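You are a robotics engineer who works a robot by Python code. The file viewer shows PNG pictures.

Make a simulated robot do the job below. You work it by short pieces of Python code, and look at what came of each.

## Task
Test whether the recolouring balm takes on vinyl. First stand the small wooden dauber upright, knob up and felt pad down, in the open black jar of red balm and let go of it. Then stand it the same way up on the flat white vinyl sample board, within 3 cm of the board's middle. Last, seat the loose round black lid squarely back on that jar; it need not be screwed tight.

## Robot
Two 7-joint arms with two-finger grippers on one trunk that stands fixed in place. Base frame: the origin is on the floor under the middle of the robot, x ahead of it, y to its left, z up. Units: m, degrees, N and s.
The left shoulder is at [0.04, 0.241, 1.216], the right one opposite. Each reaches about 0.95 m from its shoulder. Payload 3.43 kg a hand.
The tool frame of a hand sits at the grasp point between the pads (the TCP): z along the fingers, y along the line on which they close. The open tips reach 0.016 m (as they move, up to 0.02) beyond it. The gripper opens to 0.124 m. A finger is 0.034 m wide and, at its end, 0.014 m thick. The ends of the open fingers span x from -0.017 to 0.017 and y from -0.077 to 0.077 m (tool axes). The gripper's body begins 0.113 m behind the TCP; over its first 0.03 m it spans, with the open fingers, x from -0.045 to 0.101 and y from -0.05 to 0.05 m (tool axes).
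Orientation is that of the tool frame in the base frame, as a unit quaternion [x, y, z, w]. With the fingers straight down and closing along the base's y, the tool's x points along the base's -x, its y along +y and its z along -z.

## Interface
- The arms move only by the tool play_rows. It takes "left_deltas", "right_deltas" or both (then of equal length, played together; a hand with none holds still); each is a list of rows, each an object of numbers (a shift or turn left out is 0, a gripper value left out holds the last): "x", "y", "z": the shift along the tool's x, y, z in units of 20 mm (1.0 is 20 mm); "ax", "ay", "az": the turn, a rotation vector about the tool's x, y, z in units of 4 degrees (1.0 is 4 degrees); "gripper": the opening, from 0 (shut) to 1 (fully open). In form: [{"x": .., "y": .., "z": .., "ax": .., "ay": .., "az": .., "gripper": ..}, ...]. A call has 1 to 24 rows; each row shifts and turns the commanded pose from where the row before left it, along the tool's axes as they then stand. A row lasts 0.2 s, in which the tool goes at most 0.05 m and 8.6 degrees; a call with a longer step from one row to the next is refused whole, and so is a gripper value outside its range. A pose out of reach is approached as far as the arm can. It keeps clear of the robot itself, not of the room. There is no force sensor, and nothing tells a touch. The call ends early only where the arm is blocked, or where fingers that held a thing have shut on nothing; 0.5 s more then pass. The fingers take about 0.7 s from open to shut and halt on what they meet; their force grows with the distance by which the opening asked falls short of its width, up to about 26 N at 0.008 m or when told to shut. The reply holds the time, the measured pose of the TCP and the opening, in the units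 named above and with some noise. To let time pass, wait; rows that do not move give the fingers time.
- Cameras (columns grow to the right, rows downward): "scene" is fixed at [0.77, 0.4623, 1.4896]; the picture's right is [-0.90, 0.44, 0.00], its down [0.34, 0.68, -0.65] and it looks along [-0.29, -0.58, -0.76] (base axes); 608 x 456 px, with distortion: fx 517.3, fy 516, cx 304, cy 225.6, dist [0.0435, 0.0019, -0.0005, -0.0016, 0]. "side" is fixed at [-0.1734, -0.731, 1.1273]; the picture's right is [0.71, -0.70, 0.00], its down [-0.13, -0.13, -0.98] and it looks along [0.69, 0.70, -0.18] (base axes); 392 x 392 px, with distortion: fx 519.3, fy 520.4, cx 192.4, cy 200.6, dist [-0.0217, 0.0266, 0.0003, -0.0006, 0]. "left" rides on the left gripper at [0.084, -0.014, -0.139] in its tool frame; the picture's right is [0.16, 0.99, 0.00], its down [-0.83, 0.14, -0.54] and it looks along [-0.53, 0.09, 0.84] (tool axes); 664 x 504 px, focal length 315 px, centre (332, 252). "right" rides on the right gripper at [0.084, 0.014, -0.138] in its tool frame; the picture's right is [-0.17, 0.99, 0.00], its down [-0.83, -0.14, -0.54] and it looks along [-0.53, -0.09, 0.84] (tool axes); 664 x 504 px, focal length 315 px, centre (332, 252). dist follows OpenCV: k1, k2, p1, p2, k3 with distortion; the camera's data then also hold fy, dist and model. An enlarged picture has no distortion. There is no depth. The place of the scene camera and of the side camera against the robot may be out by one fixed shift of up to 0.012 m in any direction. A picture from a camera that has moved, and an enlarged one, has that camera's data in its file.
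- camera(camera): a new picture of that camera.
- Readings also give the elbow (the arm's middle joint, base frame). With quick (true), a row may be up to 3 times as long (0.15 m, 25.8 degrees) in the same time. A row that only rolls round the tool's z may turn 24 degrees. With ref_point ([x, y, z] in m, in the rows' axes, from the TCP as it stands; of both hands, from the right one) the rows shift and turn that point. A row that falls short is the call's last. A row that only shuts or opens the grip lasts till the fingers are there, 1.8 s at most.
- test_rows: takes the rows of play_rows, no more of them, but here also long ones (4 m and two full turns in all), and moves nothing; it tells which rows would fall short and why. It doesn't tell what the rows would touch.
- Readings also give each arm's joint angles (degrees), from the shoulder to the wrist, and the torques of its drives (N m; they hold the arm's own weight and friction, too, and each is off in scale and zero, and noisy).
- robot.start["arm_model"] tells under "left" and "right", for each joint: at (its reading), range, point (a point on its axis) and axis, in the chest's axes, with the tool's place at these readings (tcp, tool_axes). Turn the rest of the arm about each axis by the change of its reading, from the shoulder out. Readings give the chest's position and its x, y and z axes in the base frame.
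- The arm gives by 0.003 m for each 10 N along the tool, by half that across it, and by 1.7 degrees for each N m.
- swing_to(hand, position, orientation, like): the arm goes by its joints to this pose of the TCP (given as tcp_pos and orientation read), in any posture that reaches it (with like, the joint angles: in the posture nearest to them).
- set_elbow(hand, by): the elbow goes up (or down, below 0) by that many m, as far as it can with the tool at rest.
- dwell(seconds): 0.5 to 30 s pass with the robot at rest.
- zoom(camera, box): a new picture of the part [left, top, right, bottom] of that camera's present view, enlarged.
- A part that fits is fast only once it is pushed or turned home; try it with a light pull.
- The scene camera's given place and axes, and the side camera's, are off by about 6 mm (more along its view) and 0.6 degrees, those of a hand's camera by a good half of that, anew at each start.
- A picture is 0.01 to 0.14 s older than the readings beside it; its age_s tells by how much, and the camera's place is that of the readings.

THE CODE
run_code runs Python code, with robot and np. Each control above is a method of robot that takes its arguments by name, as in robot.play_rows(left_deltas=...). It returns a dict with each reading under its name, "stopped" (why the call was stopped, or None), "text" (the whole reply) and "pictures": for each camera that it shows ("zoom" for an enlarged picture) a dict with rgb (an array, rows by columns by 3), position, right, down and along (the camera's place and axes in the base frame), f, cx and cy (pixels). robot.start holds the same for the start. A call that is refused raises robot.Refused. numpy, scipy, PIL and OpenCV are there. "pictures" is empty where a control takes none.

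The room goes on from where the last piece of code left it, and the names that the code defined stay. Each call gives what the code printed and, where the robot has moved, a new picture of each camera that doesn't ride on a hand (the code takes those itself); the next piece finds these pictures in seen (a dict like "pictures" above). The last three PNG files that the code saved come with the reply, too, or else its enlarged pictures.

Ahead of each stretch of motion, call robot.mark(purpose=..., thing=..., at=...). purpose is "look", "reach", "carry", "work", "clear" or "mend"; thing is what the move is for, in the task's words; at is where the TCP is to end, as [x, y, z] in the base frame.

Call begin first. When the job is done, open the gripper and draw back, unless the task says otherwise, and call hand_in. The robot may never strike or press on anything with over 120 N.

Request:
begin()

```text
The code runs in /workdir/runs/start0.
t: 0.0
left_tcp_pos: [0.393, 0.1351, 1.0659]
left_orientation: [-0.002, 1.0, -0.002, 0.0]
left_opening: 0.124
left_joint angles: [100.8, 41.8, -85.0, 124.8, -115.6, 117.0, -135.1]
left_joint torques: [20.02, -0.84, 11.17, -2.31, 0.02, -0.12, -0.14]
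left_elbow: [0.3281, 0.4618, 1.2729]
right_tcp_pos: [0.5558, -0.26, 1.0528]
right_orientation: [0.001, 1.0, 0.0, 0.0]
right_opening: 0.1241
right_joint angles: [97.1, 46.5, -87.2, 94.3, 136.8, -120.7, 89.5]
right_joint torques: [22.19, -0.75, 10.53, 0.36, -0.04, 0.02, 0.14]
right_elbow: [0.3132, -0.4859, 1.249]
chest position: [-0.0004, 0.0003, 1.2153]
chest axes: [[1.0, 0.0, 0.0], [0.0, 1.0, 0.0], [0.0, 0.0, 1.0]]
at 0 s; pictures: scene, side
```

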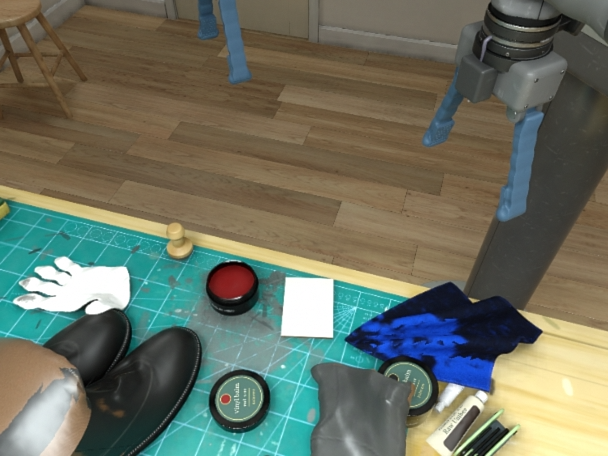

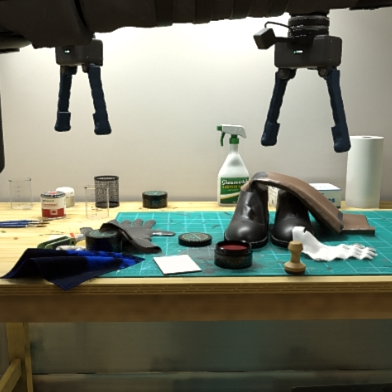

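```python
from PIL import Image
import cv2
print(robot.start.keys())
for k,v in robot.start['pictures'].items():
    print(k,{a:(b if a!='rgb' else b.shape) for a,b in v.items()})
print(robot.start['arm_model'])
Z={}
def zoom(cam,box,name):
    r=robot.zoom(camera=cam,box=box); p=r['pictures']['zoom']; Z[name]=p
    Image.fromarray(p['rgb']).save(name+'.png'); print(name,{a:(b if a!='rgb' else b.shape) for a,b in p.items()})
    return p
zoom('scene',[150,205,350,355],'s1')
zoom('scene',[180,340,300,450],'s2')
zoom('side',[145,200,325,300],'d1')
```

```text
dict_keys(['stopped', 'text', 't', 'left_tcp_pos', 'left_orientation', 'left_opening', 'left_joint angles', 'left_joint torques', 'left_elbow', 'right_tcp_pos', 'right_orientation', 'right_opening', 'right_joint angles', 'right_joint torques', 'right_elbow', 'chest position', 'chest axes', 'pictures', 'arm_model'])
scene {'position': array([0.77  , 0.4623, 1.4896]), 'right': array([-0.8958,  0.4444,  0.    ]), 'down': array([ 0.3379,  0.6812, -0.6494]), 'along': array([-0.2886, -0.5818, -0.7604]), 'f': 517.3, 'cx': 304.0, 'cy': 225.6, 'fy': 516.0, 'dist': array([ 0.0435,  0.0019, -0.0005, -0.0016,  0.    ]), 'model': 'radial', 'age_s': 0.065, 'rgb': (456, 608, 3)}
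right {'position': array([ 0.4709, -0.245 ,  1.1899]), 'right': array([ 1.663e-01,  9.861e-01, -3.000e-04]), 'down': array([ 0.8306, -0.1398,  0.5391]), 'along': array([ 0.5315, -0.0899, -0.8422]), 'f': 314.8, 'cx': 332.0, 'cy': 252.0, 'age_s': 0.046, 'rgb': (504, 664, 3)}
left {'position': array([0.3098, 0.1213, 1.2057]), 'right': array([-1.679e-01,  9.858e-01, -4.000e-04]), 'down': array([0.8297, 0.1416, 0.5399]), 'along': array([ 0.5323,  0.0903, -0.8417]), 'f': 314.8, 'cx': 332.0, 'cy': 252.0, 'age_s': 0.022, 'rgb': (504, 664, 3)}
side {'position': array([-0.1734, -0.731 ,  1.1273]), 'right': array([ 0.7118, -0.7023,  0.    ]), 'down': array([-0.1292, -0.1309, -0.9829]), 'along': array([ 0.6904,  0.6997, -0.1839]), 'f': 519.3, 'cx': 192.4, 'cy': 200.6, 'fy': 520.4, 'dist': array([-0.0217,  0.0266,  0.0003, -0.0006,  0.    ]), 'model': 'radial', 'age_s': 0.055, 'rgb': (392, 392, 3)}
{'left': {'at': [100.83, 41.8, -85.05, 124.77, -115.57, 117.05, -135.13], 'range': [[-66.0, 170.0], [-23.0, 147.0], [-147.0, 147.0], [2.0, 144.0], [-164.0, 164.0], [-164.0, 164.0], [-172.0, 172.0]], 'point': [[0.04, 0.1683, 0.0], [0.04, 0.2412, 0.0], [0.1205, 0.3145, 0.0154], [0.3281, 0.4622, 0.0578], [0.3693, 0.3606, 0.075], [0.3931, 0.1366, 0.0958], [0.393, 0.1365, 0.0408]], 'axis': [[0.0, -1.0, 0.0], [-0.1878, 0.0, 0.9822], [-0.7322, -0.6665, -0.14], [0.2436, -0.0643, -0.9677], [-0.1049, 0.9902, -0.0922], [0.6096, 0.6161, 0.4987], [0.0008, 0.0015, 1.0]], 'slides': [False, False, False, False, False, False, False], 'tcp': [0.3929, 0.1362, -0.1492], 'tool_axes': [[-1.0, -0.0028, 0.0008], [-0.0027, 1.0, -0.0015], [-0.0008, -0.0015, -1.0]]}, 'right': {'at': [97.11, 46.52, -87.16, 94.27, 136.79, -120.65, 89.52], 'range': [[-66.0, 170.0], [-23.0, 147.0], [-147.0, 147.0], [2.0, 144.0], [-164.0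, 164.0], [-164.0, 164.0], [-172.0, 172.0]], 'point': [[0.04, -0.1684, 0.0], [0.04, -0.2413, 0.0], [0.115, -0.321, 0.0094], [0.3124, -0.4856, 0.0355], [0.4056, -0.4278, 0.0526], [0.5549, -0.2606, 0.0825], [0.5549, -0.2606, 0.0275]], 'axis': [[0.0, -1.0, 0.0], [0.1238, 0.0, -0.9923], [0.6828, -0.7256, 0.0852], [-0.1593, -0.0341, 0.9866], [0.6602, 0.7394, 0.1322], [0.8659, -0.0073, -0.5001], [0.0001, 0.0, -1.0]], 'slides': [False, False, False, False, False, False, False], 'tcp': [0.555, -0.2606, -0.1625], 'tool_axes': [[-1.0, 0.0001, -0.0001], [0.0001, 1.0, 0.0], [0.0001, 0.0, -1.0]]}}
s1 {'position': array([0.77  , 0.4623, 1.4896]), 'right': array([-0.8958,  0.4444,  0.    ]), 'down': array([ 0.3379,  0.6812, -0.6494]), 'along': array([-0.2886, -0.5818, -0.7604]), 'f': 1566.8, 'cx': 466.3, 'cy': 62.4, 'age_s': 0.065, 'rgb': (454, 608, 3)}
s2 {'position': array([0.77  , 0.4623, 1.4896]), 'right': array([-0.8958,  0.4444,  0.    ]), 'down': array([ 0.3379,  0.6812, -0.6494]), 'along': array([-0.2886, -0.5818, -0.7604]), 'f': 2153.4, 'cx': 568.5, 'cy': -475.1, 'age_s': 0.065, 'rgb': (454, 608, 3)}
d1 {'position': array([-0.1734, -0.731 ,  1.1273]), 'right': array([ 0.7118, -0.7023,  0.    ]), 'down': array([-0.1292, -0.1309, -0.9829]), 'along': array([ 0.6904,  0.6997, -0.1839]), 'f': 1128.7, 'cx': 103.0, 'cy': 88.5, 'age_s': 0.055, 'rgb': (392, 392, 3)}
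at 0 s; pictures: s1.png, s2.png, d1.png
```

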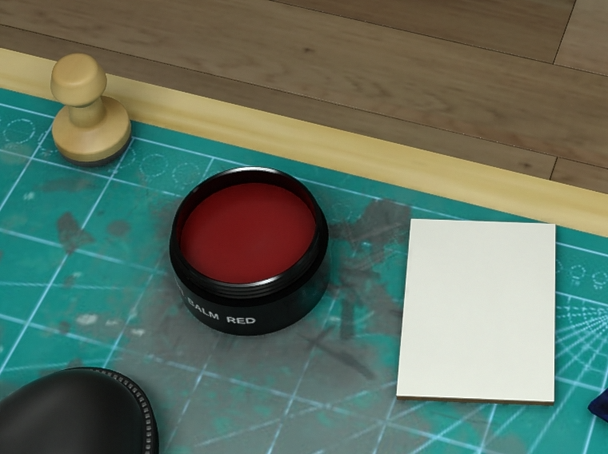

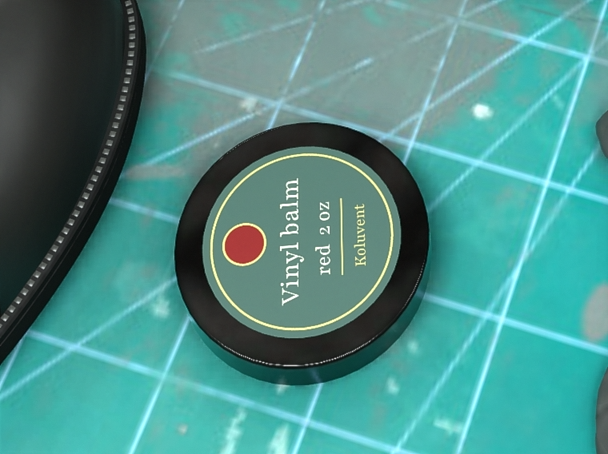

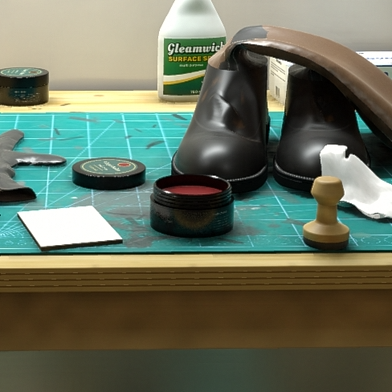

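```python
def cam(c,name):
    r=robot.camera(camera=c); p=r['pictures'][c]; Z[name]=p
    Image.fromarray(p['rgb']).save(name+'.png'); return p
cam('right','r0'); cam('left','l0')
zoom('side',[205,222,315,292],'d2');
```

```text
d2 {'position': array([-0.1734, -0.731 ,  1.1273]), 'right': array([ 0.7118, -0.7023,  0.    ]), 'down': array([-0.1292, -0.1309, -0.9829]), 'along': array([ 0.6904,  0.6997, -0.1839]), 'f': 1846.6, 'cx': -44.9, 'cy': -4.5, 'age_s': 0.055, 'rgb': (392, 392, 3)}
at 0 s; pictures: r0.png, l0.png, d2.png
```

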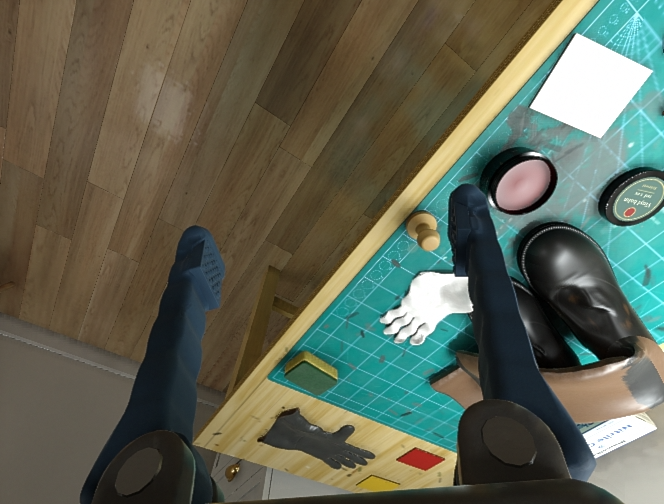

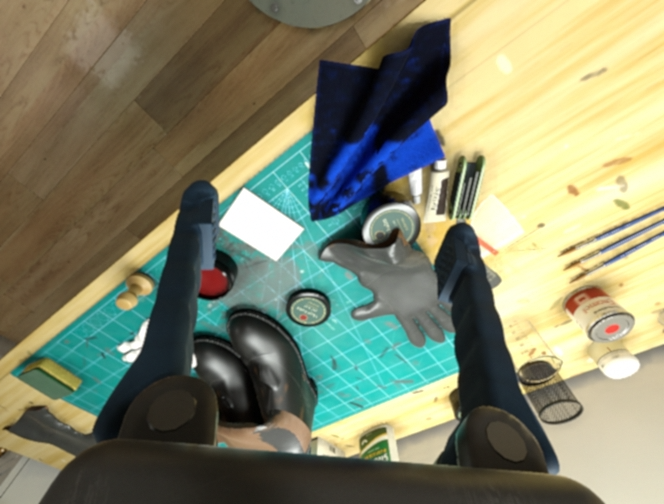

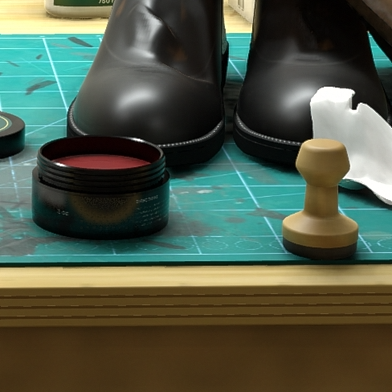

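```python
zoom('right',[510,20,664,150],'r_board')
zoom('right',[385,195,465,265],'r_daub')
zoom('right',[470,135,570,225],'r_jar');
```

```text
r_board {'position': array([ 0.4709, -0.245 ,  1.1899]), 'right': array([ 1.663e-01,  9.861e-01, -3.000e-04]), 'down': array([ 0.8306, -0.1398,  0.5391]), 'along': array([ 0.5315, -0.0899, -0.8422]), 'f': 1220.4, 'cx': -623.1, 'cy': 899.4, 'age_s': 0.046, 'rgb': (504, 664, 3)}
r_daub {'position': array([ 0.4709, -0.245 ,  1.1899]), 'right': array([ 1.663e-01,  9.861e-01, -3.000e-04]), 'down': array([ 0.8306, -0.1398,  0.5391]), 'along': array([ 0.5315, -0.0899, -0.8422]), 'f': 2266.5, 'cx': -337.6, 'cy': 410.4, 'age_s': 0.046, 'rgb': (504, 664, 3)}
r_jar {'position': array([ 0.4709, -0.245 ,  1.1899]), 'right': array([ 1.663e-01,  9.861e-01, -3.000e-04]), 'down': array([ 0.8306, -0.1398,  0.5391]), 'along': array([ 0.5315, -0.0899, -0.8422]), 'f': 1762.8, 'cx': -720.8, 'cy': 655.2, 'age_s': 0.046, 'rgb': (504, 664, 3)}
at 0 s; pictures: r_board.png, r_daub.png, r_jar.png
```

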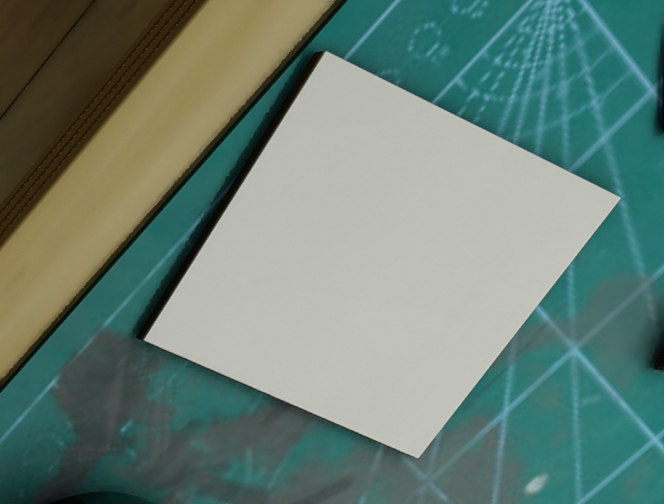

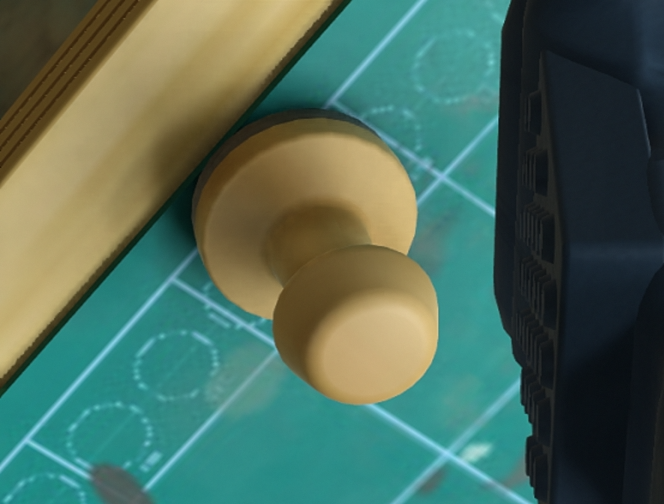

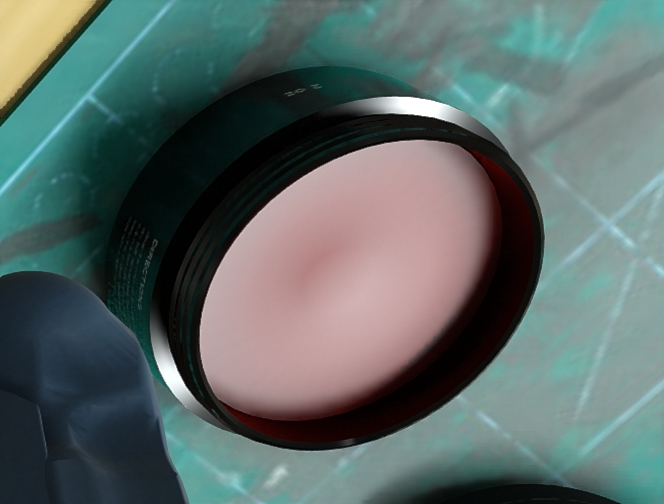

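```python
zoom('left',[205,175,315,270],'l_board')
zoom('left',[100,260,170,320],'l_daub')
zoom('left',[270,277,345,337],'l_lid');
```

```text
l_board {'position': array([0.3098, 0.1213, 1.2057]), 'right': array([-1.679e-01,  9.858e-01, -4.000e-04]), 'down': array([0.8297, 0.1416, 0.5399]), 'along': array([ 0.5323,  0.0903, -0.8417]), 'f': 1670.1, 'cx': 714.0, 'cy': 408.5, 'age_s': 0.022, 'rgb': (504, 664, 3)}
l_daub {'position': array([0.3098, 0.1213, 1.2057]), 'right': array([-1.679e-01,  9.858e-01, -4.000e-04]), 'down': array([0.8297, 0.1416, 0.5399]), 'along': array([ 0.5323,  0.0903, -0.8417]), 'f': 2644.3, 'cx': 1986.8, 'cy': -67.2, 'age_s': 0.022, 'rgb': (504, 664, 3)}
l_lid {'position': array([0.3098, 0.1213, 1.2057]), 'right': array([-1.679e-01,  9.858e-01, -4.000e-04]), 'down': array([0.8297, 0.1416, 0.5399]), 'along': array([ 0.5323,  0.0903, -0.8417]), 'f': 2644.3, 'cx': 537.8, 'cy': -210.0, 'age_s': 0.022, 'rgb': (504, 664, 3)}
at 0 s; pictures: l_board.png, l_daub.png, l_lid.png
```

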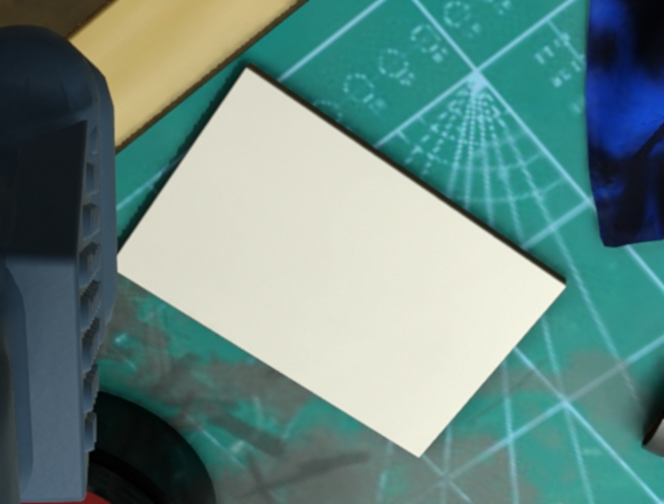

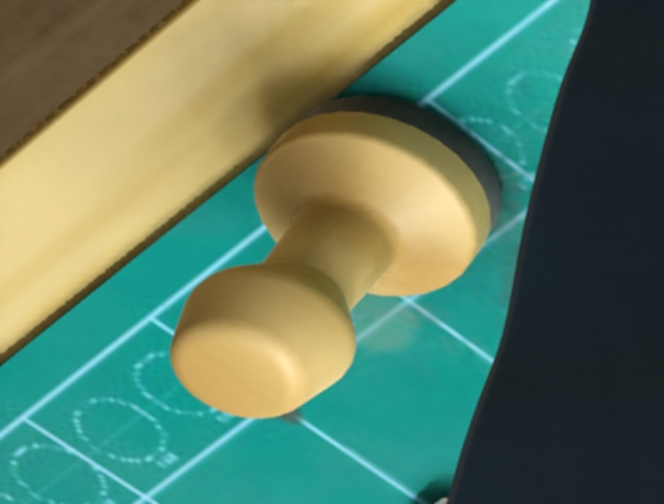

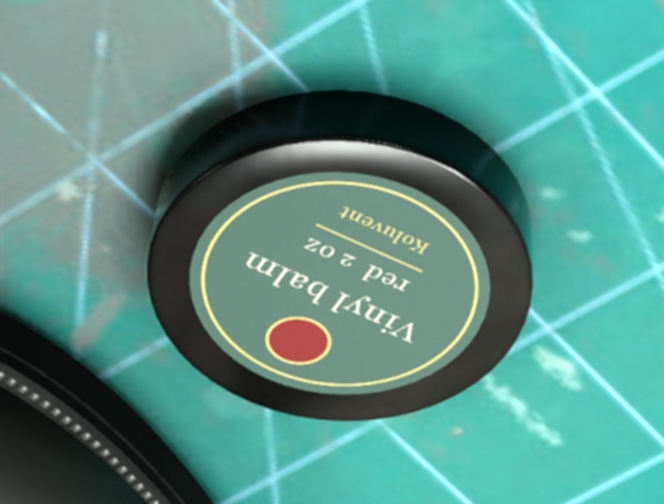

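```python
zoom('side',[270,232,322,284],'d_daub')
zoom('side',[145,230,215,290],'d_board')
zoom('scene',[140,210,220,270],'s_daub');
```

```text
d_daub {'position': array([-0.1734, -0.731 ,  1.1273]), 'right': array([ 0.7118, -0.7023,  0.    ]), 'down': array([-0.1292, -0.1309, -0.9829]), 'along': array([ 0.6904,  0.6997, -0.1839]), 'f': 3898.4, 'cx': -583.1, 'cy': -234.7, 'age_s': 0.055, 'rgb': (392, 392, 3)}
d_board {'position': array([-0.1734, -0.731 ,  1.1273]), 'right': array([ 0.7118, -0.7023,  0.    ]), 'down': array([-0.1292, -0.1309, -0.9829]), 'along': array([ 0.6904,  0.6997, -0.1839]), 'f': 2906.5, 'cx': 265.2, 'cy': -136.0, 'age_s': 0.055, 'rgb': (392, 392, 3)}
s_daub {'position': array([0.77  , 0.4623, 1.4896]), 'right': array([-0.8958,  0.4444,  0.    ]), 'down': array([ 0.3379,  0.6812, -0.6494]), 'along': array([-0.2886, -0.5818, -0.7604]), 'f': 3915.0, 'cx': 1238.1, 'cy': 118.1, 'age_s': 0.065, 'rgb': (454, 608, 3)}
at 0 s; pictures: d_daub.png, d_board.png, s_daub.png
```

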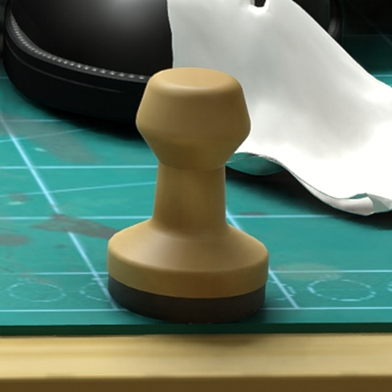

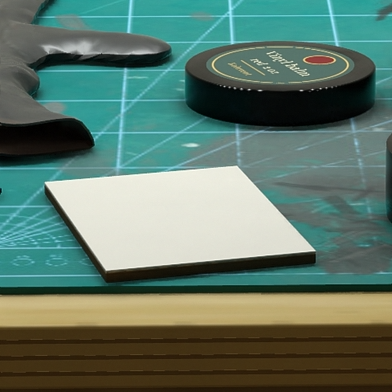

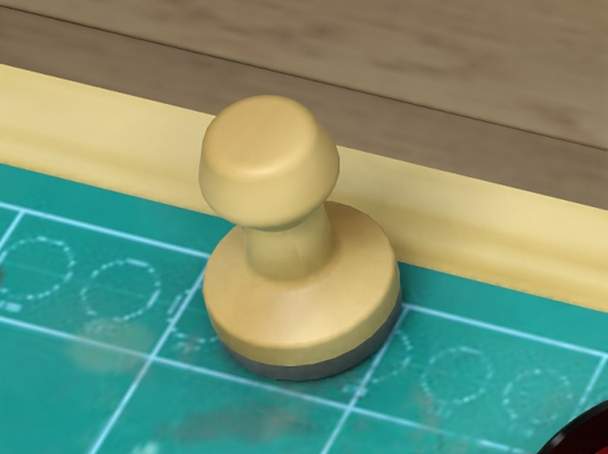

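```python
from scipy.spatial.transform import Rotation as Rot
from scipy.optimize import least_squares
def ray(p,uv):
    d=p['along']+p['right']*(uv[0]-p['cx'])/p['f']+p['down']*(uv[1]-p['cy'])/p['f']
    return np.array(p['position']),d/np.linalg.norm(d)
def proj(p,X):
    d=np.asarray(X)-p['position']; z=d@p['along']
    return np.stack([p['cx']+p['f']*(d@p['right'])/z,p['cy']+p['f']*(d@p['down'])/z],-1)
def tri(obs):
    A=np.zeros((3,3));b=np.zeros(3);R=[]
    for n,uv in obs:
        o,d=ray(Z[n],uv);M=np.eye(3)-np.outer(d,d);A+=M;b+=M@o;R.append((o,M))
    X=np.linalg.solve(A,b)
    return X,[round(1000*np.linalg.norm(M@(X-o)),1) for o,M in R]
def onz(p,uv,z):
    o,d=ray(p,uv);return o+d*(z-o[2])/d[2]
OBS={'A':[('s1',(411,219)),('r_board',(144,340)),('d_board',(316,251))],
'B':[('s1',(555,224)),('r_board',(325,51)),('l_board',(248,67)),('d_board',(106,271))],
'C':[('s1',(554,402)),('r_board',(620,198)),('l_board',(566,286)),('d_board',(44,182))],
'D':[('s1',(397,396)),('r_board',(419,458)),('l_board',(420,457)),('d_board',(237,167))],
'top':[('s_daub',(262,132)),('r_daub',(367,351)),('l_daub',(233,372)),('d_daub',(193,77))],
'dot':[('s2',(244,244)),('l_lid',(298,341)),('d_board',(319,60))],
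'g1':[('s_daub',(405,305)),('r_daub',(327,104)),('l_daub',(424,100))],
'g2':[('s_daub',(351,407)),('r_daub',(440,177))],
'g3':[('s_daub',(23,211)),('r_daub',(31,441)),('l_daub',(24,420))],
'g4':[('r_board',(574,347)),('l_board',(566,402))],
}
for k,o in OBS.items(): print(k,*tri(o))
zoom('right',[585,155,664,235],'r_lid')
zoom('scene',[192,250,272,325],'s_jar')
zoom('side',[207,228,259,280],'d_jar');
```

```text
A [ 0.57290235 -0.00514377  0.77399367] [np.float64(7.5), np.float64(11.9), np.float64(11.2)]
B [0.50001787 0.02977365 0.77374587] [np.float64(11.0), np.float64(8.8), np.float64(7.0), np.float64(12.5)]
C [0.55301337 0.12569323 0.77392495] [np.float64(11.5), np.float64(8.8), np.float64(9.1), np.float64(14.4)]
D [0.62285479 0.08728552 0.77376148] [np.float64(11.4), np.float64(8.2), np.float64(9.4), np.float64(14.2)]
top [ 0.70797842 -0.14530018  0.83245714] [np.float64(11.5), np.float64(7.6), np.float64(8.4), np.float64(13.7)]
dot [0.73425554 0.15084145 0.78970167] [np.float64(11.0), np.float64(15.3), np.float64(11.4)]
g1 [ 0.69296762 -0.14297276  0.75302798] [np.float64(4.7), np.float64(2.3), np.float64(6.1)]
g2 [ 0.71550878 -0.11611552  0.75119374] [np.float64(1.2), np.float64(1.2)]
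g3 [ 0.76481707 -0.21218038  0.77111438] [np.float64(17.2), np.float64(7.0), np.float64(21.1)]
g4 [0.59501665 0.12277448 0.76448415] [np.float64(0.7), np.float64(0.7)]
r_lid {'position': array([ 0.4709, -0.245 ,  1.1899]), 'right': array([ 1.663e-01,  9.861e-01, -3.000e-04]), 'down': array([ 0.8306, -0.1398,  0.5391]), 'along': array([ 0.5315, -0.0899, -0.8422]), 'f': 1983.2, 'cx': -1427.6, 'cy': 611.1, 'age_s': 0.046, 'rgb': (504, 664, 3)}
s_jar {'position': array([0.77  , 0.4623, 1.4896]), 'right': array([-0.8958,  0.4444,  0.    ]), 'down': array([ 0.3379,  0.6812, -0.6494]), 'along': array([-0.2886, -0.5818, -0.7604]), 'f': 3133.7, 'cx': 738.7, 'cy': -148.1, 'age_s': 0.065, 'rgb': (454, 608, 3)}
d_jar {'position': array([-0.1734, -0.731 ,  1.1273]), 'right': array([ 0.7118, -0.7023,  0.    ]), 'down': array([-0.1292, -0.1309, -0.9829]), 'along': array([ 0.6904,  0.6997, -0.1839]), 'f': 3910.8, 'cx': -110.0, 'cy': -205.7, 'age_s': 0.055, 'rgb': (392, 392, 3)}
at 0 s; pictures: r_lid.png, s_jar.png, d_jar.png
```

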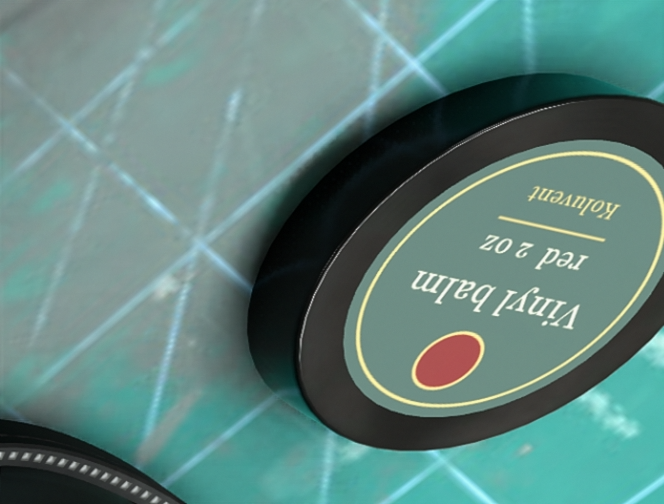

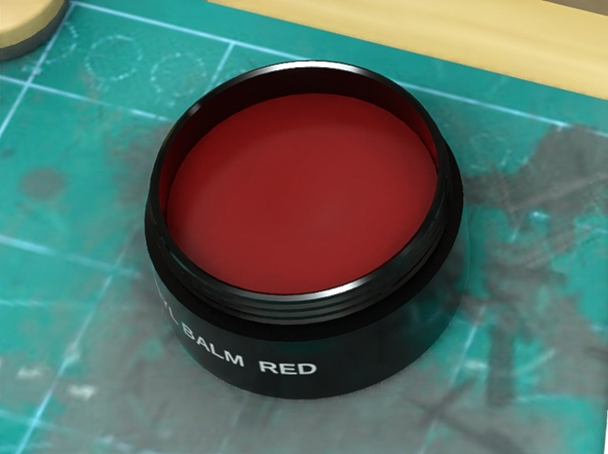

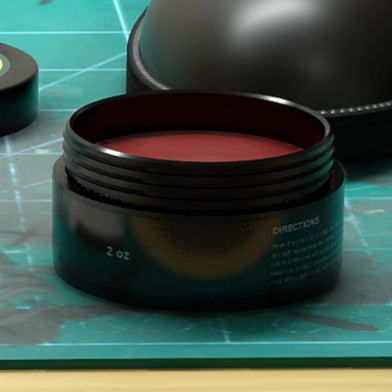

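```python
OBS['dot'].append(('r_lid',(448,361)))
OBS['e1']=[('s2',(342,274)),('l_lid',(422,270)),('r_lid',(605,239))]
OBS['e2']=[('s2',(341,198)),('l_lid',(316,225)),('r_lid',(499,217))]
OBS['g5']=[('l_lid',(94,160)),('r_lid',(199,244))]
g3=OBS.pop('g3')
def camof(n): return {'s':0,'d':1,'l':2,'r':3}[n[0]]
CP=np.zeros((4,6))
def corr(p,c):
    B=np.stack([p['right'],p['down'],p['along']],1)
    U,_,Vt=np.linalg.svd(B);B=U@Vt
    B2=B@Rot.from_rotvec(c[3:]).as_matrix()
    q=dict(p);q['position']=p['position']+B@c[:3];q['right'],q['down'],q['along']=B2.T
    return q
def C(n): return corr(Z[n],CP[camof(n)])
SIG=np.array([[.007,.007,.009]+[np.radians(.45)]*3]*2+[[.0022,.0022,.003]+[np.radians(.3)]*3]*2)
def BA(OBS,flat=lambda k:k[0]=='g'):
    global CP,PT,ZM
    keys=list(OBS);X0=np.array([tri(OBS[k])[0] for k in keys])
    def res(v):
        cp=v[:24].reshape(4,6);zm=v[24];X=v[25:].reshape(-1,3);r=list((cp/SIG).ravel());cc={}
        for k,x in zip(keys,X):
            for n,uv in OBS[k]:
                if n not in cc: cc[n]=corr(Z[n],cp[camof(n)])
                r+=list((proj(cc[n],x)-uv)/(1.2 if k!='top' else 3))
            if flat(k): r.append((x[2]-zm)/.0002)
        zs=[X[keys.index(k)][2] for k in 'ABCD'];r+=list((zs-np.mean(zs))/.0002)
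        return np.array(r)
    s=least_squares(res,np.r_[CP.ravel(),.765,X0.ravel()],loss='soft_l1',x_scale=.001)
    CP=s.x[:24].reshape(4,6);ZM=s.x[24];PT=dict(zip(keys,s.x[25:].reshape(-1,3)))
    cov=np.linalg.inv(s.jac.T@s.jac)
    print('cost',s.cost,'zm',ZM,np.sqrt(np.diag(cov))[24:28]);print(np.c_[CP[:,:3]*1000,np.degrees(CP[:,3:])].round(2))
    for k in keys: print(k,PT[k].round(4),[(n,(proj(C(n),PT[k])-uv).round(1).tolist()) for n,uv in OBS[k]])
np.set_printoptions(suppress=True,precision=4,linewidth=160)
BA(OBS)
for n,uv in g3: print(n,onz(C(n),uv,ZM))
zoom('scene',[0,0,608,456],'s0')
def ortho(n,z,x0=.42,x1=.92,y0=-.22,y1=.30,s=.0006):
    xs=np.arange(x1,x0,-s);ys=np.arange(y1,y0,-s)
    G=np.stack(np.meshgrid(xs,ys,indexing='ij')+(np.full((len(xs),len(ys)),z),) if isinstance(np.meshgrid(xs,ys),tuple) else np.meshgrid(xs,ys,indexing='ij')+[np.full((len(xs),len(ys)),z)],-1)
    uv=proj(C(n),G).astype(np.float32)-.5
    return cv2.remap(Z[n]['rgb'],uv[...,0],uv[...,1],cv2.INTER_LINEAR)
o=ortho('s0',ZM).copy()
for x in np.arange(.45,.92,.05): cv2.putText(o,'%.2f'%x,(0,int((.92-x)/.0006)),0,.45,(255,0,255),1)
for y in np.arange(-.2,.3,.05): cv2.putText(o,'|%.2f'%y,(int((.3-y)/.0006),12),0,.45,(255,0,255),1)
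Image.fromarray(o).save('ortho.png')
```

```text
cost 7.809130233310535 zm 0.760479319069257 [0.0041 0.0028 0.002  0.004 ]
[[-0.47 -0.89 13.58  0.57 -0.17  0.1 ]
 [ 1.17  7.89 -0.63 -0.74  0.39  0.06]
 [ 0.47  0.25 -2.2  -0.1   0.15 -0.23]
 [ 0.19  0.33  0.74  0.08 -0.22  0.07]]
A [ 0.5708 -0.0154  0.7652] [('s1', [0.1, 0.4]), ('r_board', [-0.5, 0.1]), ('d_board', [-0.4, -0.1])]
B [0.5006 0.0232 0.7652] [('s1', [0.2, 0.3]), ('r_board', [0.1, -0.2]), ('l_board', [-0.4, 0.3]), ('d_board', [-0.0, -0.1])]
C [0.554  0.1193 0.7652] [('s1', [-0.9, -0.4]), ('r_board', [0.3, -0.4]), ('l_board', [0.4, 0.1]), ('d_board', [0.7, 0.8])]
D [0.624  0.0809 0.7652] [('s1', [-0.5, 0.0]), ('r_board', [-0.5, -0.1]), ('l_board', [0.2, -0.1]), ('d_board', [-0.6, -0.7])]
top [ 0.7101 -0.1524  0.8242] [('s_daub', [-0.6, 0.1]), ('r_daub', [1.9, -0.8]), ('l_daub', [-1.0, 0.0]), ('d_daub', [1.2, 0.9])]
dot [0.7358 0.1418 0.7769] [('s2', [0.2, 0.1]), ('l_lid', [-0.0, 0.0]), ('d_board', [0.1, 0.0]), ('r_lid', [0.0, 0.1])]
g1 [ 0.6903 -0.1445  0.7604] [('s_daub', [0.4, -0.4]), ('r_daub', [0.1, 0.4]), ('l_daub', [0.1, 0.1])]
g2 [ 0.711  -0.1213  0.7605] [('s_daub', [-0.2, 0.1]), ('r_daub', [-0.1, -0.3])]
g4 [0.5978 0.1243 0.7605] [('r_board', [0.4, 0.9]), ('l_board', [-0.1, -1.0])]
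e1 [0.7101 0.166  0.7768] [('s2', [0.8, 0.1]), ('l_lid', [0.0, 0.6]), ('r_lid', [-0.3, -0.1])]
e2 [0.7007 0.1413 0.7769] [('s2', [-0.3, 0.1]), ('l_lid', [-0.1, -0.3]), ('r_lid', [0.2, 0.0])]
g5 [0.7052 0.0914 0.7605] [('l_lid', [0.2, 0.0]), ('r_lid', [-0.2, -0.1])]
s_daub [ 0.7631 -0.2126  0.7605]
r_daub [ 0.7632 -0.2117  0.7605]
l_daub [ 0.8003 -0.2474  0.7605]
s0 {'position': array([0.77  , 0.4623, 1.4896]), 'right': array([-0.8958,  0.4444,  0.    ]), 'down': array([ 0.3379,  0.6812, -0.6494]), 'along': array([-0.2886, -0.5818, -0.7604]), 'f': 518.6, 'cx': 303.1, 'cy': 224.6, 'age_s': 0.065, 'rgb': (454, 608, 3)}
at 0 s; pictures: s0.png, ortho.png
```

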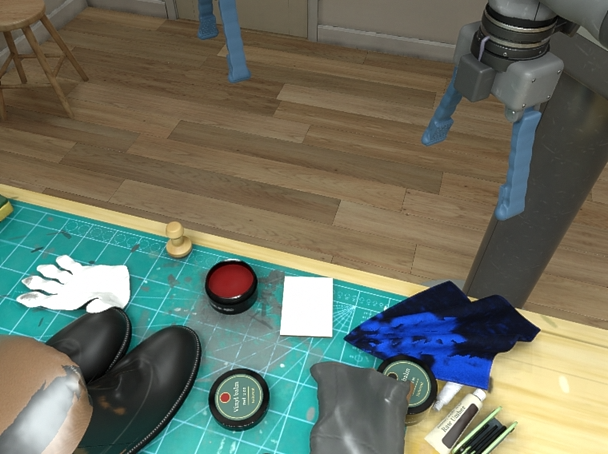

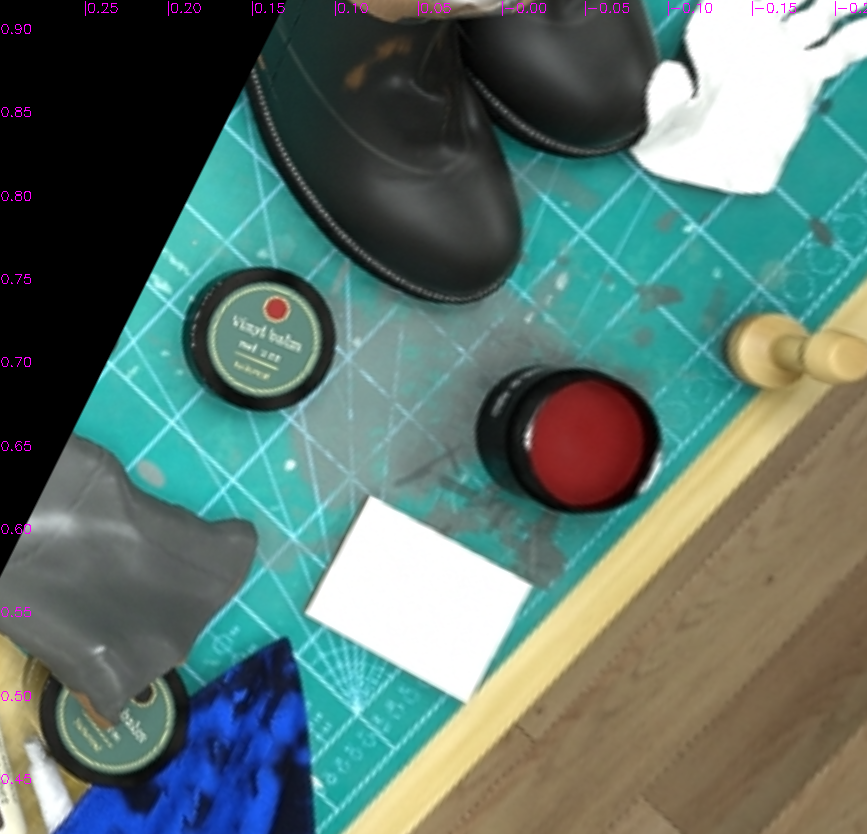

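```python
TH=np.linspace(0,2*np.pi,721)
def circ(x,y,z,r): return np.stack([x+r*np.cos(TH),y+r*np.sin(TH),np.full_like(TH,z)],1)
def cdist(p,c,pts):
    P=proj(p,circ(*c));pts=np.atleast_2d(np.array(pts,float))
    i=np.argmin(((P[None,:-1]-pts[:,None])**2).sum(-1),1);t=P[i+1]-P[(i-1)%720];t/=np.linalg.norm(t,axis=1)[:,None];d=pts-P[i]
    return t[:,0]*d[:,1]-t[:,1]*d[:,0]
def over(n,cs,k=2,gam=1.0):
    im=cv2.resize((255*(Z[n]['rgb']/255.)**gam).astype(np.uint8),None,fx=k,fy=k,interpolation=cv2.INTER_CUBIC)
    for c in cs:
        for q in (proj(C(n),circ(*c))*k)[::8]: cv2.circle(im,(int(q[0]),int(q[1])),1,(255,255,0),-1)
    return im
def sheet(ims,name):
    h=max(i.shape[0] for i in ims);Image.fromarray(np.hstack([np.pad(i,((0,h-i.shape[0]),(0,0),(0,0))) for i in ims])).save(name)
J={'out':[('d_jar',[(63,127),(334,129),(198,91)]),('s_jar',[(315,60)]),('r_jar',[(543,240),(330,450),(450,404)])],
'in':[('d_jar',[(200,162)]),('s_jar',[(290,294)]),('r_jar',[(200,335),(420,140),(290,186)])],
'balm':[('d_jar',[(200,133)]),('s_jar',[(315,93),(168,205),(437,180)]),('r_jar',[(310,420),(501,215)])],
'bot':[('d_jar',[(200,312),(55,265),(341,270)]),('s_jar',[(300,399)]),('r_jar',[(330,66)])]}
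def jc(v): return {'out':(v[0],v[1],v[2],v[3]),'in':(v[0],v[1],v[2],v[4]),'balm':(v[0],v[1],v[5],v[6]),'bot':(v[0],v[1],ZM,v[7])}
s=least_squares(lambda v:np.concatenate([cdist(C(n),jc(v)[k],p) for k in J for n,p in J[k]]),[.66,-.02,.8,.039,.036,.79,.036,.042],x_scale=.001)
jv=s.x;print('jar',jv,s.fun.round(1))
sheet([over(n,list(jc(jv).values())+[(jv[0],jv[1],jv[2]-.014,jv[7])],1,.6) for n in['s_jar','d_jar','r_jar']],'o1.png')
# lid: yellow ring
def ringpts(n,z,c0,r0,tol=.002):
    im=Z[n]['rgb'].astype(float);m=(im[...,0]>170)&(im[...,1]>170)&(im[...,0]-im[...,2]>35)
    v,u=np.nonzero(m);p=C(n);P=np.array([onz(p,(a+.5,b+.5),z) for a,b in zip(u,v)])
    c=np.r_[c0,r0]
    for t in (tol*2,tol,tol/2):
        k=abs(np.linalg.norm(P[:,:2]-c[:2],axis=1)-c[2])<t
        c=least_squares(lambda c:np.linalg.norm(P[k,:2]-c[:2],axis=1)-c[2],c,loss='soft_l1',f_scale=.0003).x
    return c,k.sum()
for n in ['s2','l_lid','r_lid']: print(n,ringpts(n,.7769,[.716,.149],.031))
lc=ringpts('l_lid',.7769,[.716,.149],.031)[0]
sheet([over(n,[(lc[0],lc[1],.7765,.0425),(lc[0],lc[1],ZM,.0425)],1,.7) for n in['s2','d_board','l_lid']],'o2.png')
dx,dy=PT['top'][:2]
sheet([over(n,[(dx,dy,ZM,.0215),(dx,dy,ZM+.014,.022),(dx,dy,.812,.0155),(dx,dy,.823,.0115)],1) for n in['s_daub','d_daub','r_daub']],'o3.png')
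```

```text
jar [ 0.6603 -0.0258  0.8031  0.0389  0.0362  0.7911  0.0362  0.0415] [ 1.4 -0.1 -0.6 -0.3 -1.4 -0.7  1.8 -0.7 -0.2 -0.8  1.4 -0.3 -1.6  1.1 -0.6 -1.6  0.7  0.8 -2.  -0.8  1.4 -0.9  0.7]
s2 (array([0.7179, 0.149 , 0.0302]), np.int64(1171))
l_lid (array([0.7179, 0.1489, 0.0301]), np.int64(2538))
r_lid (array([0.7179, 0.1488, 0.0301]), np.int64(2763))
at 0 s; pictures: o1.png, o2.png, o3.png
```

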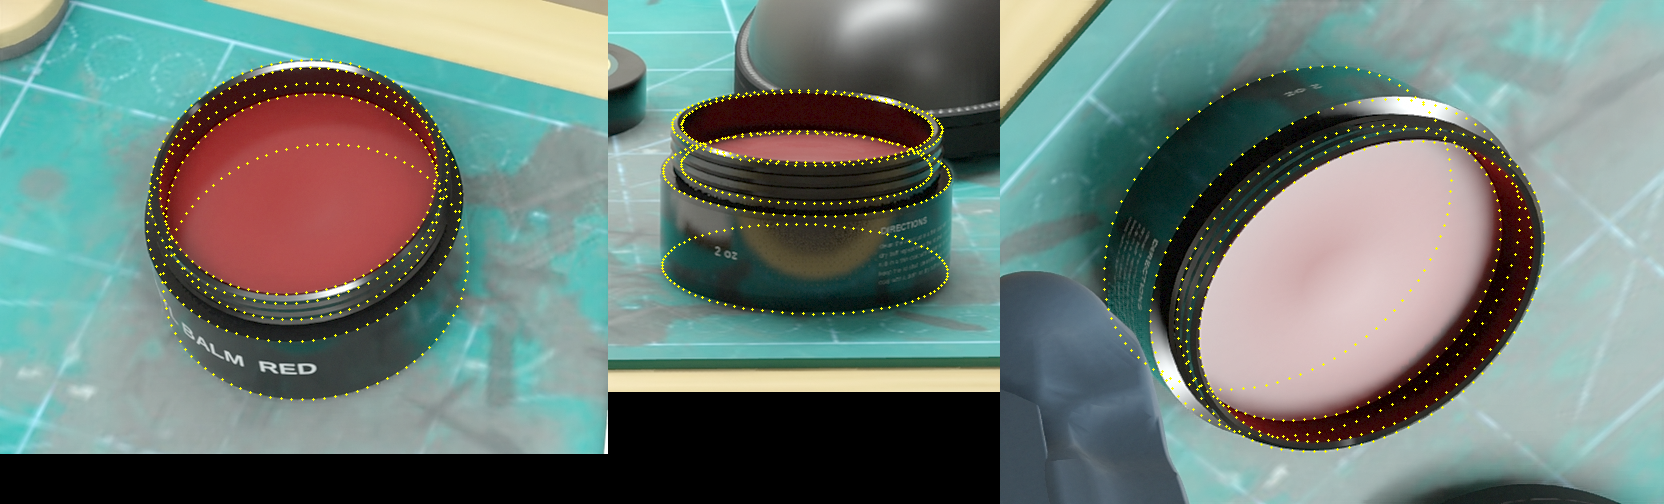

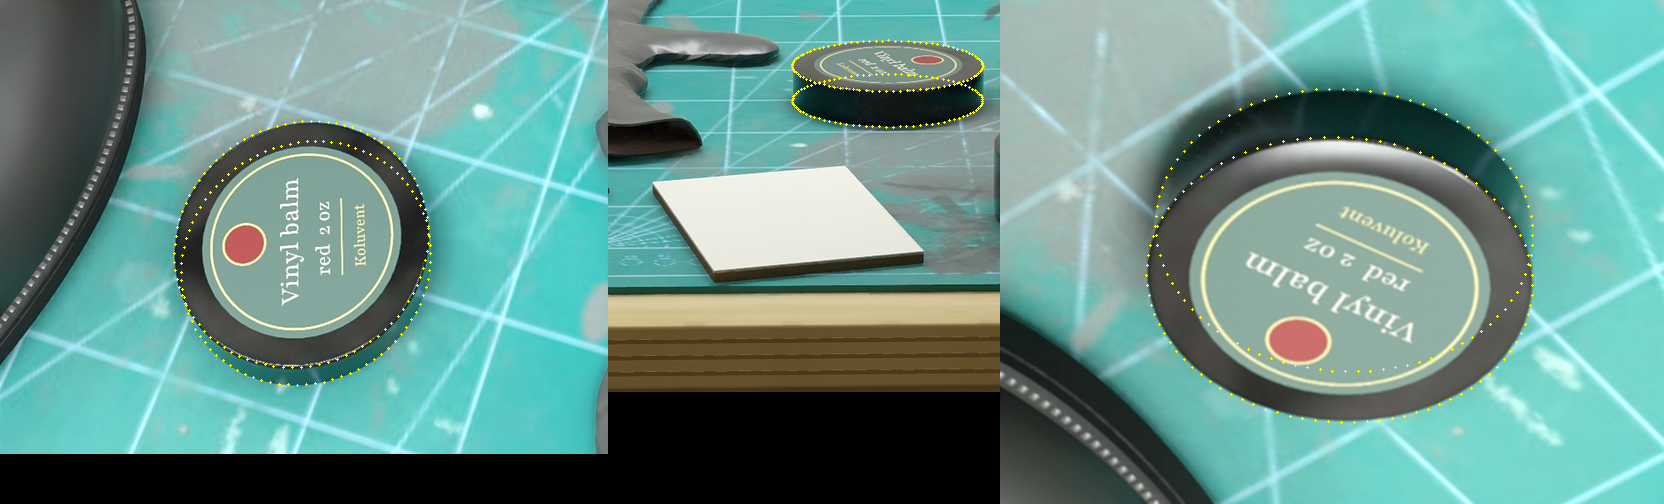

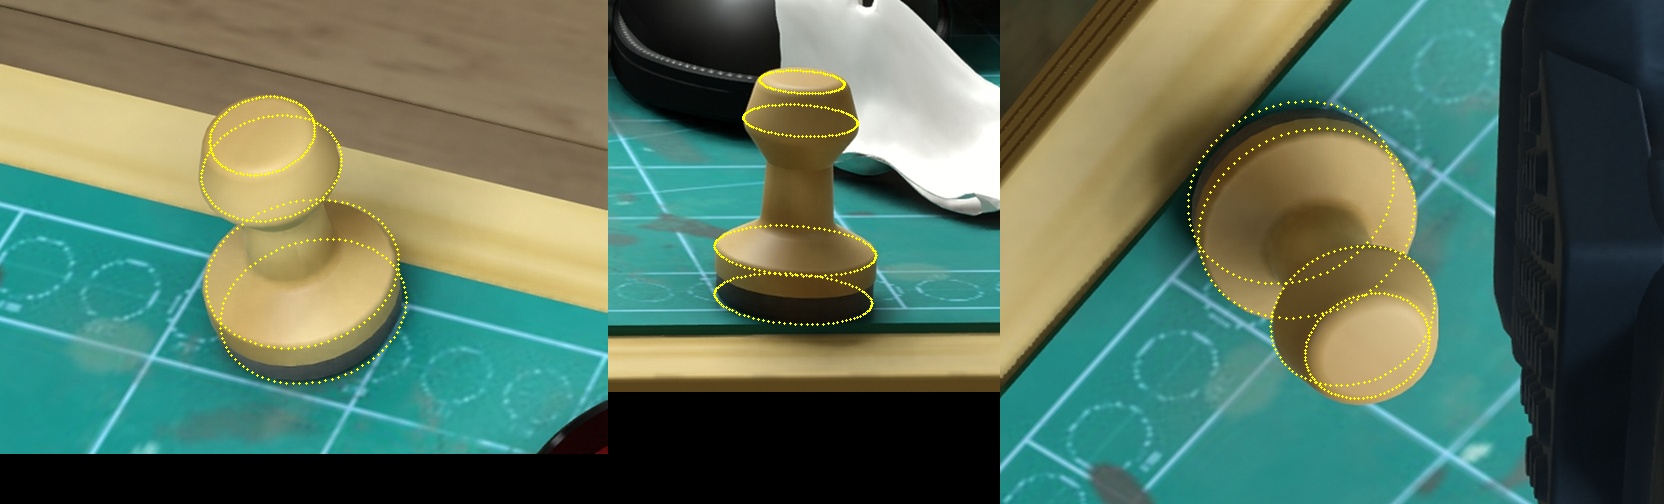

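```python
from scipy.spatial.transform import Slerp
R0=Rot.from_quat([0,1,0,0])
def ori(yaw,tilt): return Rot.from_euler('z',yaw,degrees=True)*Rot.from_euler('y',-tilt,degrees=True)*R0
CMD={h:[np.array(robot.start[h+'_tcp_pos']),Rot.from_quat(robot.start[h+'_orientation']),1.0] for h in('left','right')}
for h in CMD:
    m=robot.start['arm_model'][h]; CMD[h][0]=(CMD[h][0]+np.array(m['tcp'])+[0,0,1.2158])/2; CMD[h][1]=R0
def rows_from(p,R,poses):
    rows=[]
    for P,Q,g in poses:
        d=R.inv().apply(P-p)/.02;a=np.degrees((R.inv()*Q).as_rotvec())/4
        r=dict(zip(['x','y','z','ax','ay','az'],map(float,np.r_[d,a])))
        if g is not None: r['gripper']=float(g)
        rows.append(r);p,R=P,Q
    return rows
def bez(ctrl,t):
    c=np.array(ctrl,float)[None].repeat(len(t),0);t=t[:,None,None]
    while c.shape[1]>1: c=c[:,:-1]*(1-t)+c[:,1:]*t
    return c[:,0]
def path(h,ctrl,Q=None,g=None,n=10,st=None):
    p,R,g0=st or CMD[h];Q=R if Q is None else Q
    B=bez([p]+list(ctrl),np.linspace(0,1,400));L=np.r_[0,np.cumsum(np.linalg.norm(np.diff(B,axis=0),axis=1))]
    u=np.arange(1,n+1)/n;s=u*u*(3-2*u);sl=Slerp([0,1],Rot.concatenate([R,Q]))
    return [(np.array([np.interp(a*L[-1],L,B[:,i]) for i in range(3)]),sl(min(1,a)),None if g is None else g0+(g-g0)*min(1,b*1.4)) for a,b in zip(s,u)]
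def test(h,poses): return robot.test_rows(**{h+'_deltas':rows_from(*CMD[h][:2],poses)})['text']
LOG=[]
def play(h,poses):
    r=robot.play_rows(**{h+'_deltas':rows_from(*CMD[h][:2],poses)})
    gs=[q[2] for q in poses if q[2] is not None]
    CMD[h]=[poses[-1][0],poses[-1][1],gs[-1] if gs else CMD[h][2]]
    e=np.array(r[h+'_tcp_pos'])-CMD[h][0];ea=np.degrees((Rot.from_quat(r[h+'_orientation'])*CMD[h][1].inv()).as_rotvec())
    print('t',r['t'],'stopped',r['stopped'],'tcp',r[h+'_tcp_pos'],'err mm',(e*1000).round(1),'deg',ea.round(2),'open',r[h+'_opening'],'\n  q',r[h+'_joint angles'],'tau',r[h+'_joint torques'],list(r['pictures']))
    LOG.append(r);return r
def grip(h,w): return play(h,[(CMD[h][0],CMD[h][1],w/.124)])
def fk(h,q):
    m=robot.start['arm_model'][h];R=np.eye(3);t=np.zeros(3);pts=[]
    for a,p,d in zip(m['axis'],m['point'],np.radians(np.array(q)-m['at'])):
        a=np.array(a)/np.linalg.norm(a);Rj=Rot.from_rotvec(a*d).as_matrix();pts.append(R@p+t);t=R@(p-Rj@p)+t;R=R@Rj
    o=np.array([0,0,1.2158]);return R@m['tcp']+t+o,Rot.from_matrix(R@np.array(m['tool_axes']).T),np.array(pts)+o
def ikpath(h,poses,q=None):
    q=np.array(robot.start['arm_model'][h]['at'] if q is None else q)
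    for P,Q,_ in poses:
        q0=q.copy()
        def f(q):
            p,R,_=fk(h,q);return np.r_[(p-P)*1000,np.degrees((R*Q.inv()).as_rotvec())*5,(q-q0)*.05]
        q=least_squares(f,q).x
    return q
DA=np.array([.7101,-.1524,.811]);JA=np.array([.6603,-.0258,.842]);BO=np.array([.5624,.052,.816]);LI=np.array([.7179,.1489,.781])
for h,pts,opts in [('right',[DA,JA,BO],[(15,15),(15,20),(15,25),(0,20)]),('left',[LI,JA-[0,0,.03]],[(-15,15),(-15,20),(-15,25),(0,20),(10,20)])]:
    for yaw,tl in opts:
        Q=ori(yaw,tl);print(h,yaw,tl,test(h,[(p,Q,None) for p in pts]))
        st=CMD[h];q=None
        for p in pts:
            q=ikpath(h,path(h,[p],Q,st=st),q);st=[p,Q,1];print('   ',q.round(0),fk(h,q)[2][3].round(2))
```

```text
right 15 15 every row is in reach
    [ 70.  22. -81.  60.  90. -81.  48.] [ 0.37 -0.35  1.1 ]
    [ 73.  14. -85.  70.  90. -88.  69.] [ 0.39 -0.3   1.11]
    [ 71.  10. -90.  84.  86. -92.  89.] [ 0.39 -0.28  1.09]
right 15 20 every row is in reach
    [ 69.  25. -81.  67.  84. -76.  51.] [ 0.36 -0.37  1.09]
    [ 72.  17. -84.  76.  83. -85.  71.] [ 0.38 -0.32  1.1 ]
    [ 69.  12. -90.  88.  78. -91.  92.] [ 0.38 -0.29  1.08]
right 15 25 every row is in reach
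    [ 67.  28. -81.  72.  77. -71.  53.] [ 0.35 -0.39  1.09]
    [ 70.  19. -84.  81.  76. -83.  74.] [ 0.38 -0.33  1.09]
    [ 66.  13. -89.  92.  71. -91.  95.] [ 0.37 -0.3   1.07]
right 0 20 every row is in reach
    [ 71.  23. -85.  67.  82. -79.  71.] [ 0.37 -0.36  1.1 ]
    [ 74.  14. -88.  74.  83. -89.  90.] [ 0.39 -0.3   1.11]
    [ 71.   9. -93.  86.  81. -96. 111.] [ 0.39 -0.27  1.1 ]
left -15 15 every row is in reach
    [  73.   19.  -92.   54. -125.   71. -176.] [0.38 0.33 1.11]
    [  76.    5.  -95.   61. -133.   79. -157.] [0.4  0.25 1.12]
left -15 20 every row is in reach
    [  72.   22.  -92.   61. -129.   66. -169.] [0.37 0.35 1.11]
    [  75.    8.  -95.   67. -138.   76. -151.] [0.39 0.26 1.12]
left -15 25 every row is in reach
    [  71.   25.  -91.   66. -134.   62. -162.] [0.36 0.37 1.1 ]
    [  74.   11.  -95.   72. -145.   74. -144.] [0.39 0.28 1.11]
left 0 20 every row is in reach
    [  72.   20.  -92.   61. -135.   71. -151.] [0.38 0.34 1.11]
    [  75.    5.  -96.   65. -143.   81. -136.] [0.39 0.24 1.12]
left 10 20 every row is in reach
    [  72.   19.  -93.   59. -139.   74. -141.] [0.38 0.33 1.11]
    [  75.    3.  -96.   62. -145.   85. -128.] [0.39 0.23 1.12]
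at 0 s; pictures: scene, side
```

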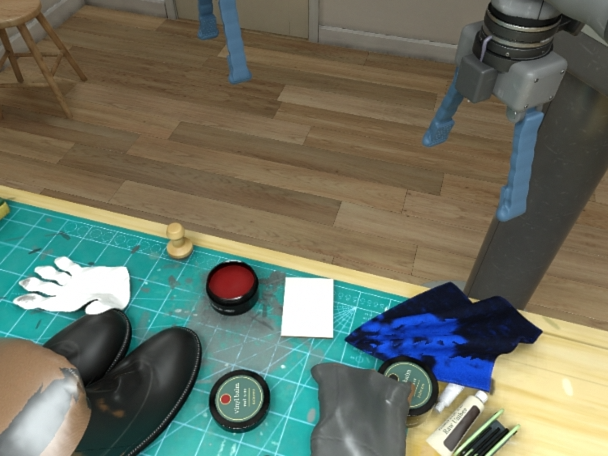

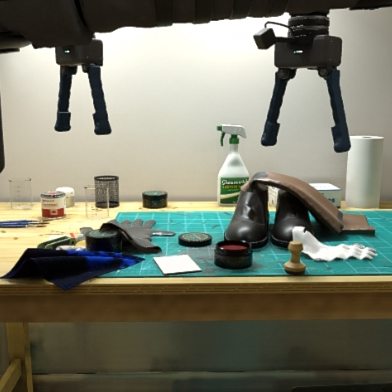

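```python
QR=ori(18,15);zR=QR.apply([0,0,1])
pre=DA-.05*zR
ps=path('right',[pre-.10*zR,pre],QR,.07/.124,n=11)
print(test('right',ps))
robot.mark(purpose='reach',thing='small wooden dauber',at=DA.tolist())
r=play('right',ps)
cam('right','r1')
def zat(c,X,half,name,ref=None):
    p=Z[ref] if ref else robot.camera(camera=c)['pictures'][c]
    u,v=proj(corr(p,CP[camof(name)]),X);h,w=p['rgb'].shape[:2];hx=half*w/h
    u=np.clip(u,hx,w-hx);v=np.clip(v,half,h-half)
    q=robot.zoom(camera=c,box=[int(round(a)) for a in(u-hx,v-half,u+hx,v+half)])['pictures']['zoom'];Z[name]=q
    Image.fromarray(q['rgb']).save(name+'.png');return q
zat('right',DA-[0,0,.015],60,'r1_d');zat('side',DA+[0,0,.02],45,'d1_d');zat('scene',DA+[0,0,.02],50,'s1_d')
def dcirc(x,y,z): return [(x,y,z,.0208),(x,y,z+.013,.022),(x,y,z+.0505,.0153),(x,y,z+.0625,.0115)]
sheet([over(n,dcirc(dx,dy,ZM),1) for n in['r1_d','d1_d','s1_d']],'o1.png')
Image.fromarray(Z['r1']['rgb']).save('r1.png');Image.fromarray(Z['r1_d']['rgb']).save('r1_d.png')
```

```text
every row is in reach
t 2.6 stopped None tcp [0.6973, -0.1555, 0.8597] err mm [-0.5  0.9  0.4] deg [-0.05  0.11 -0.14] open 0.0699 
  q [72.3, 25.9, -78.1, 68.7, 93.8, -88.5, 50.5] tau [26.35, 2.4, 9.68, 4.01, -0.26, 0.25, 0.1] []
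at 3 s; pictures: scene, side, o1.png, r1.png, r1_d.png
```

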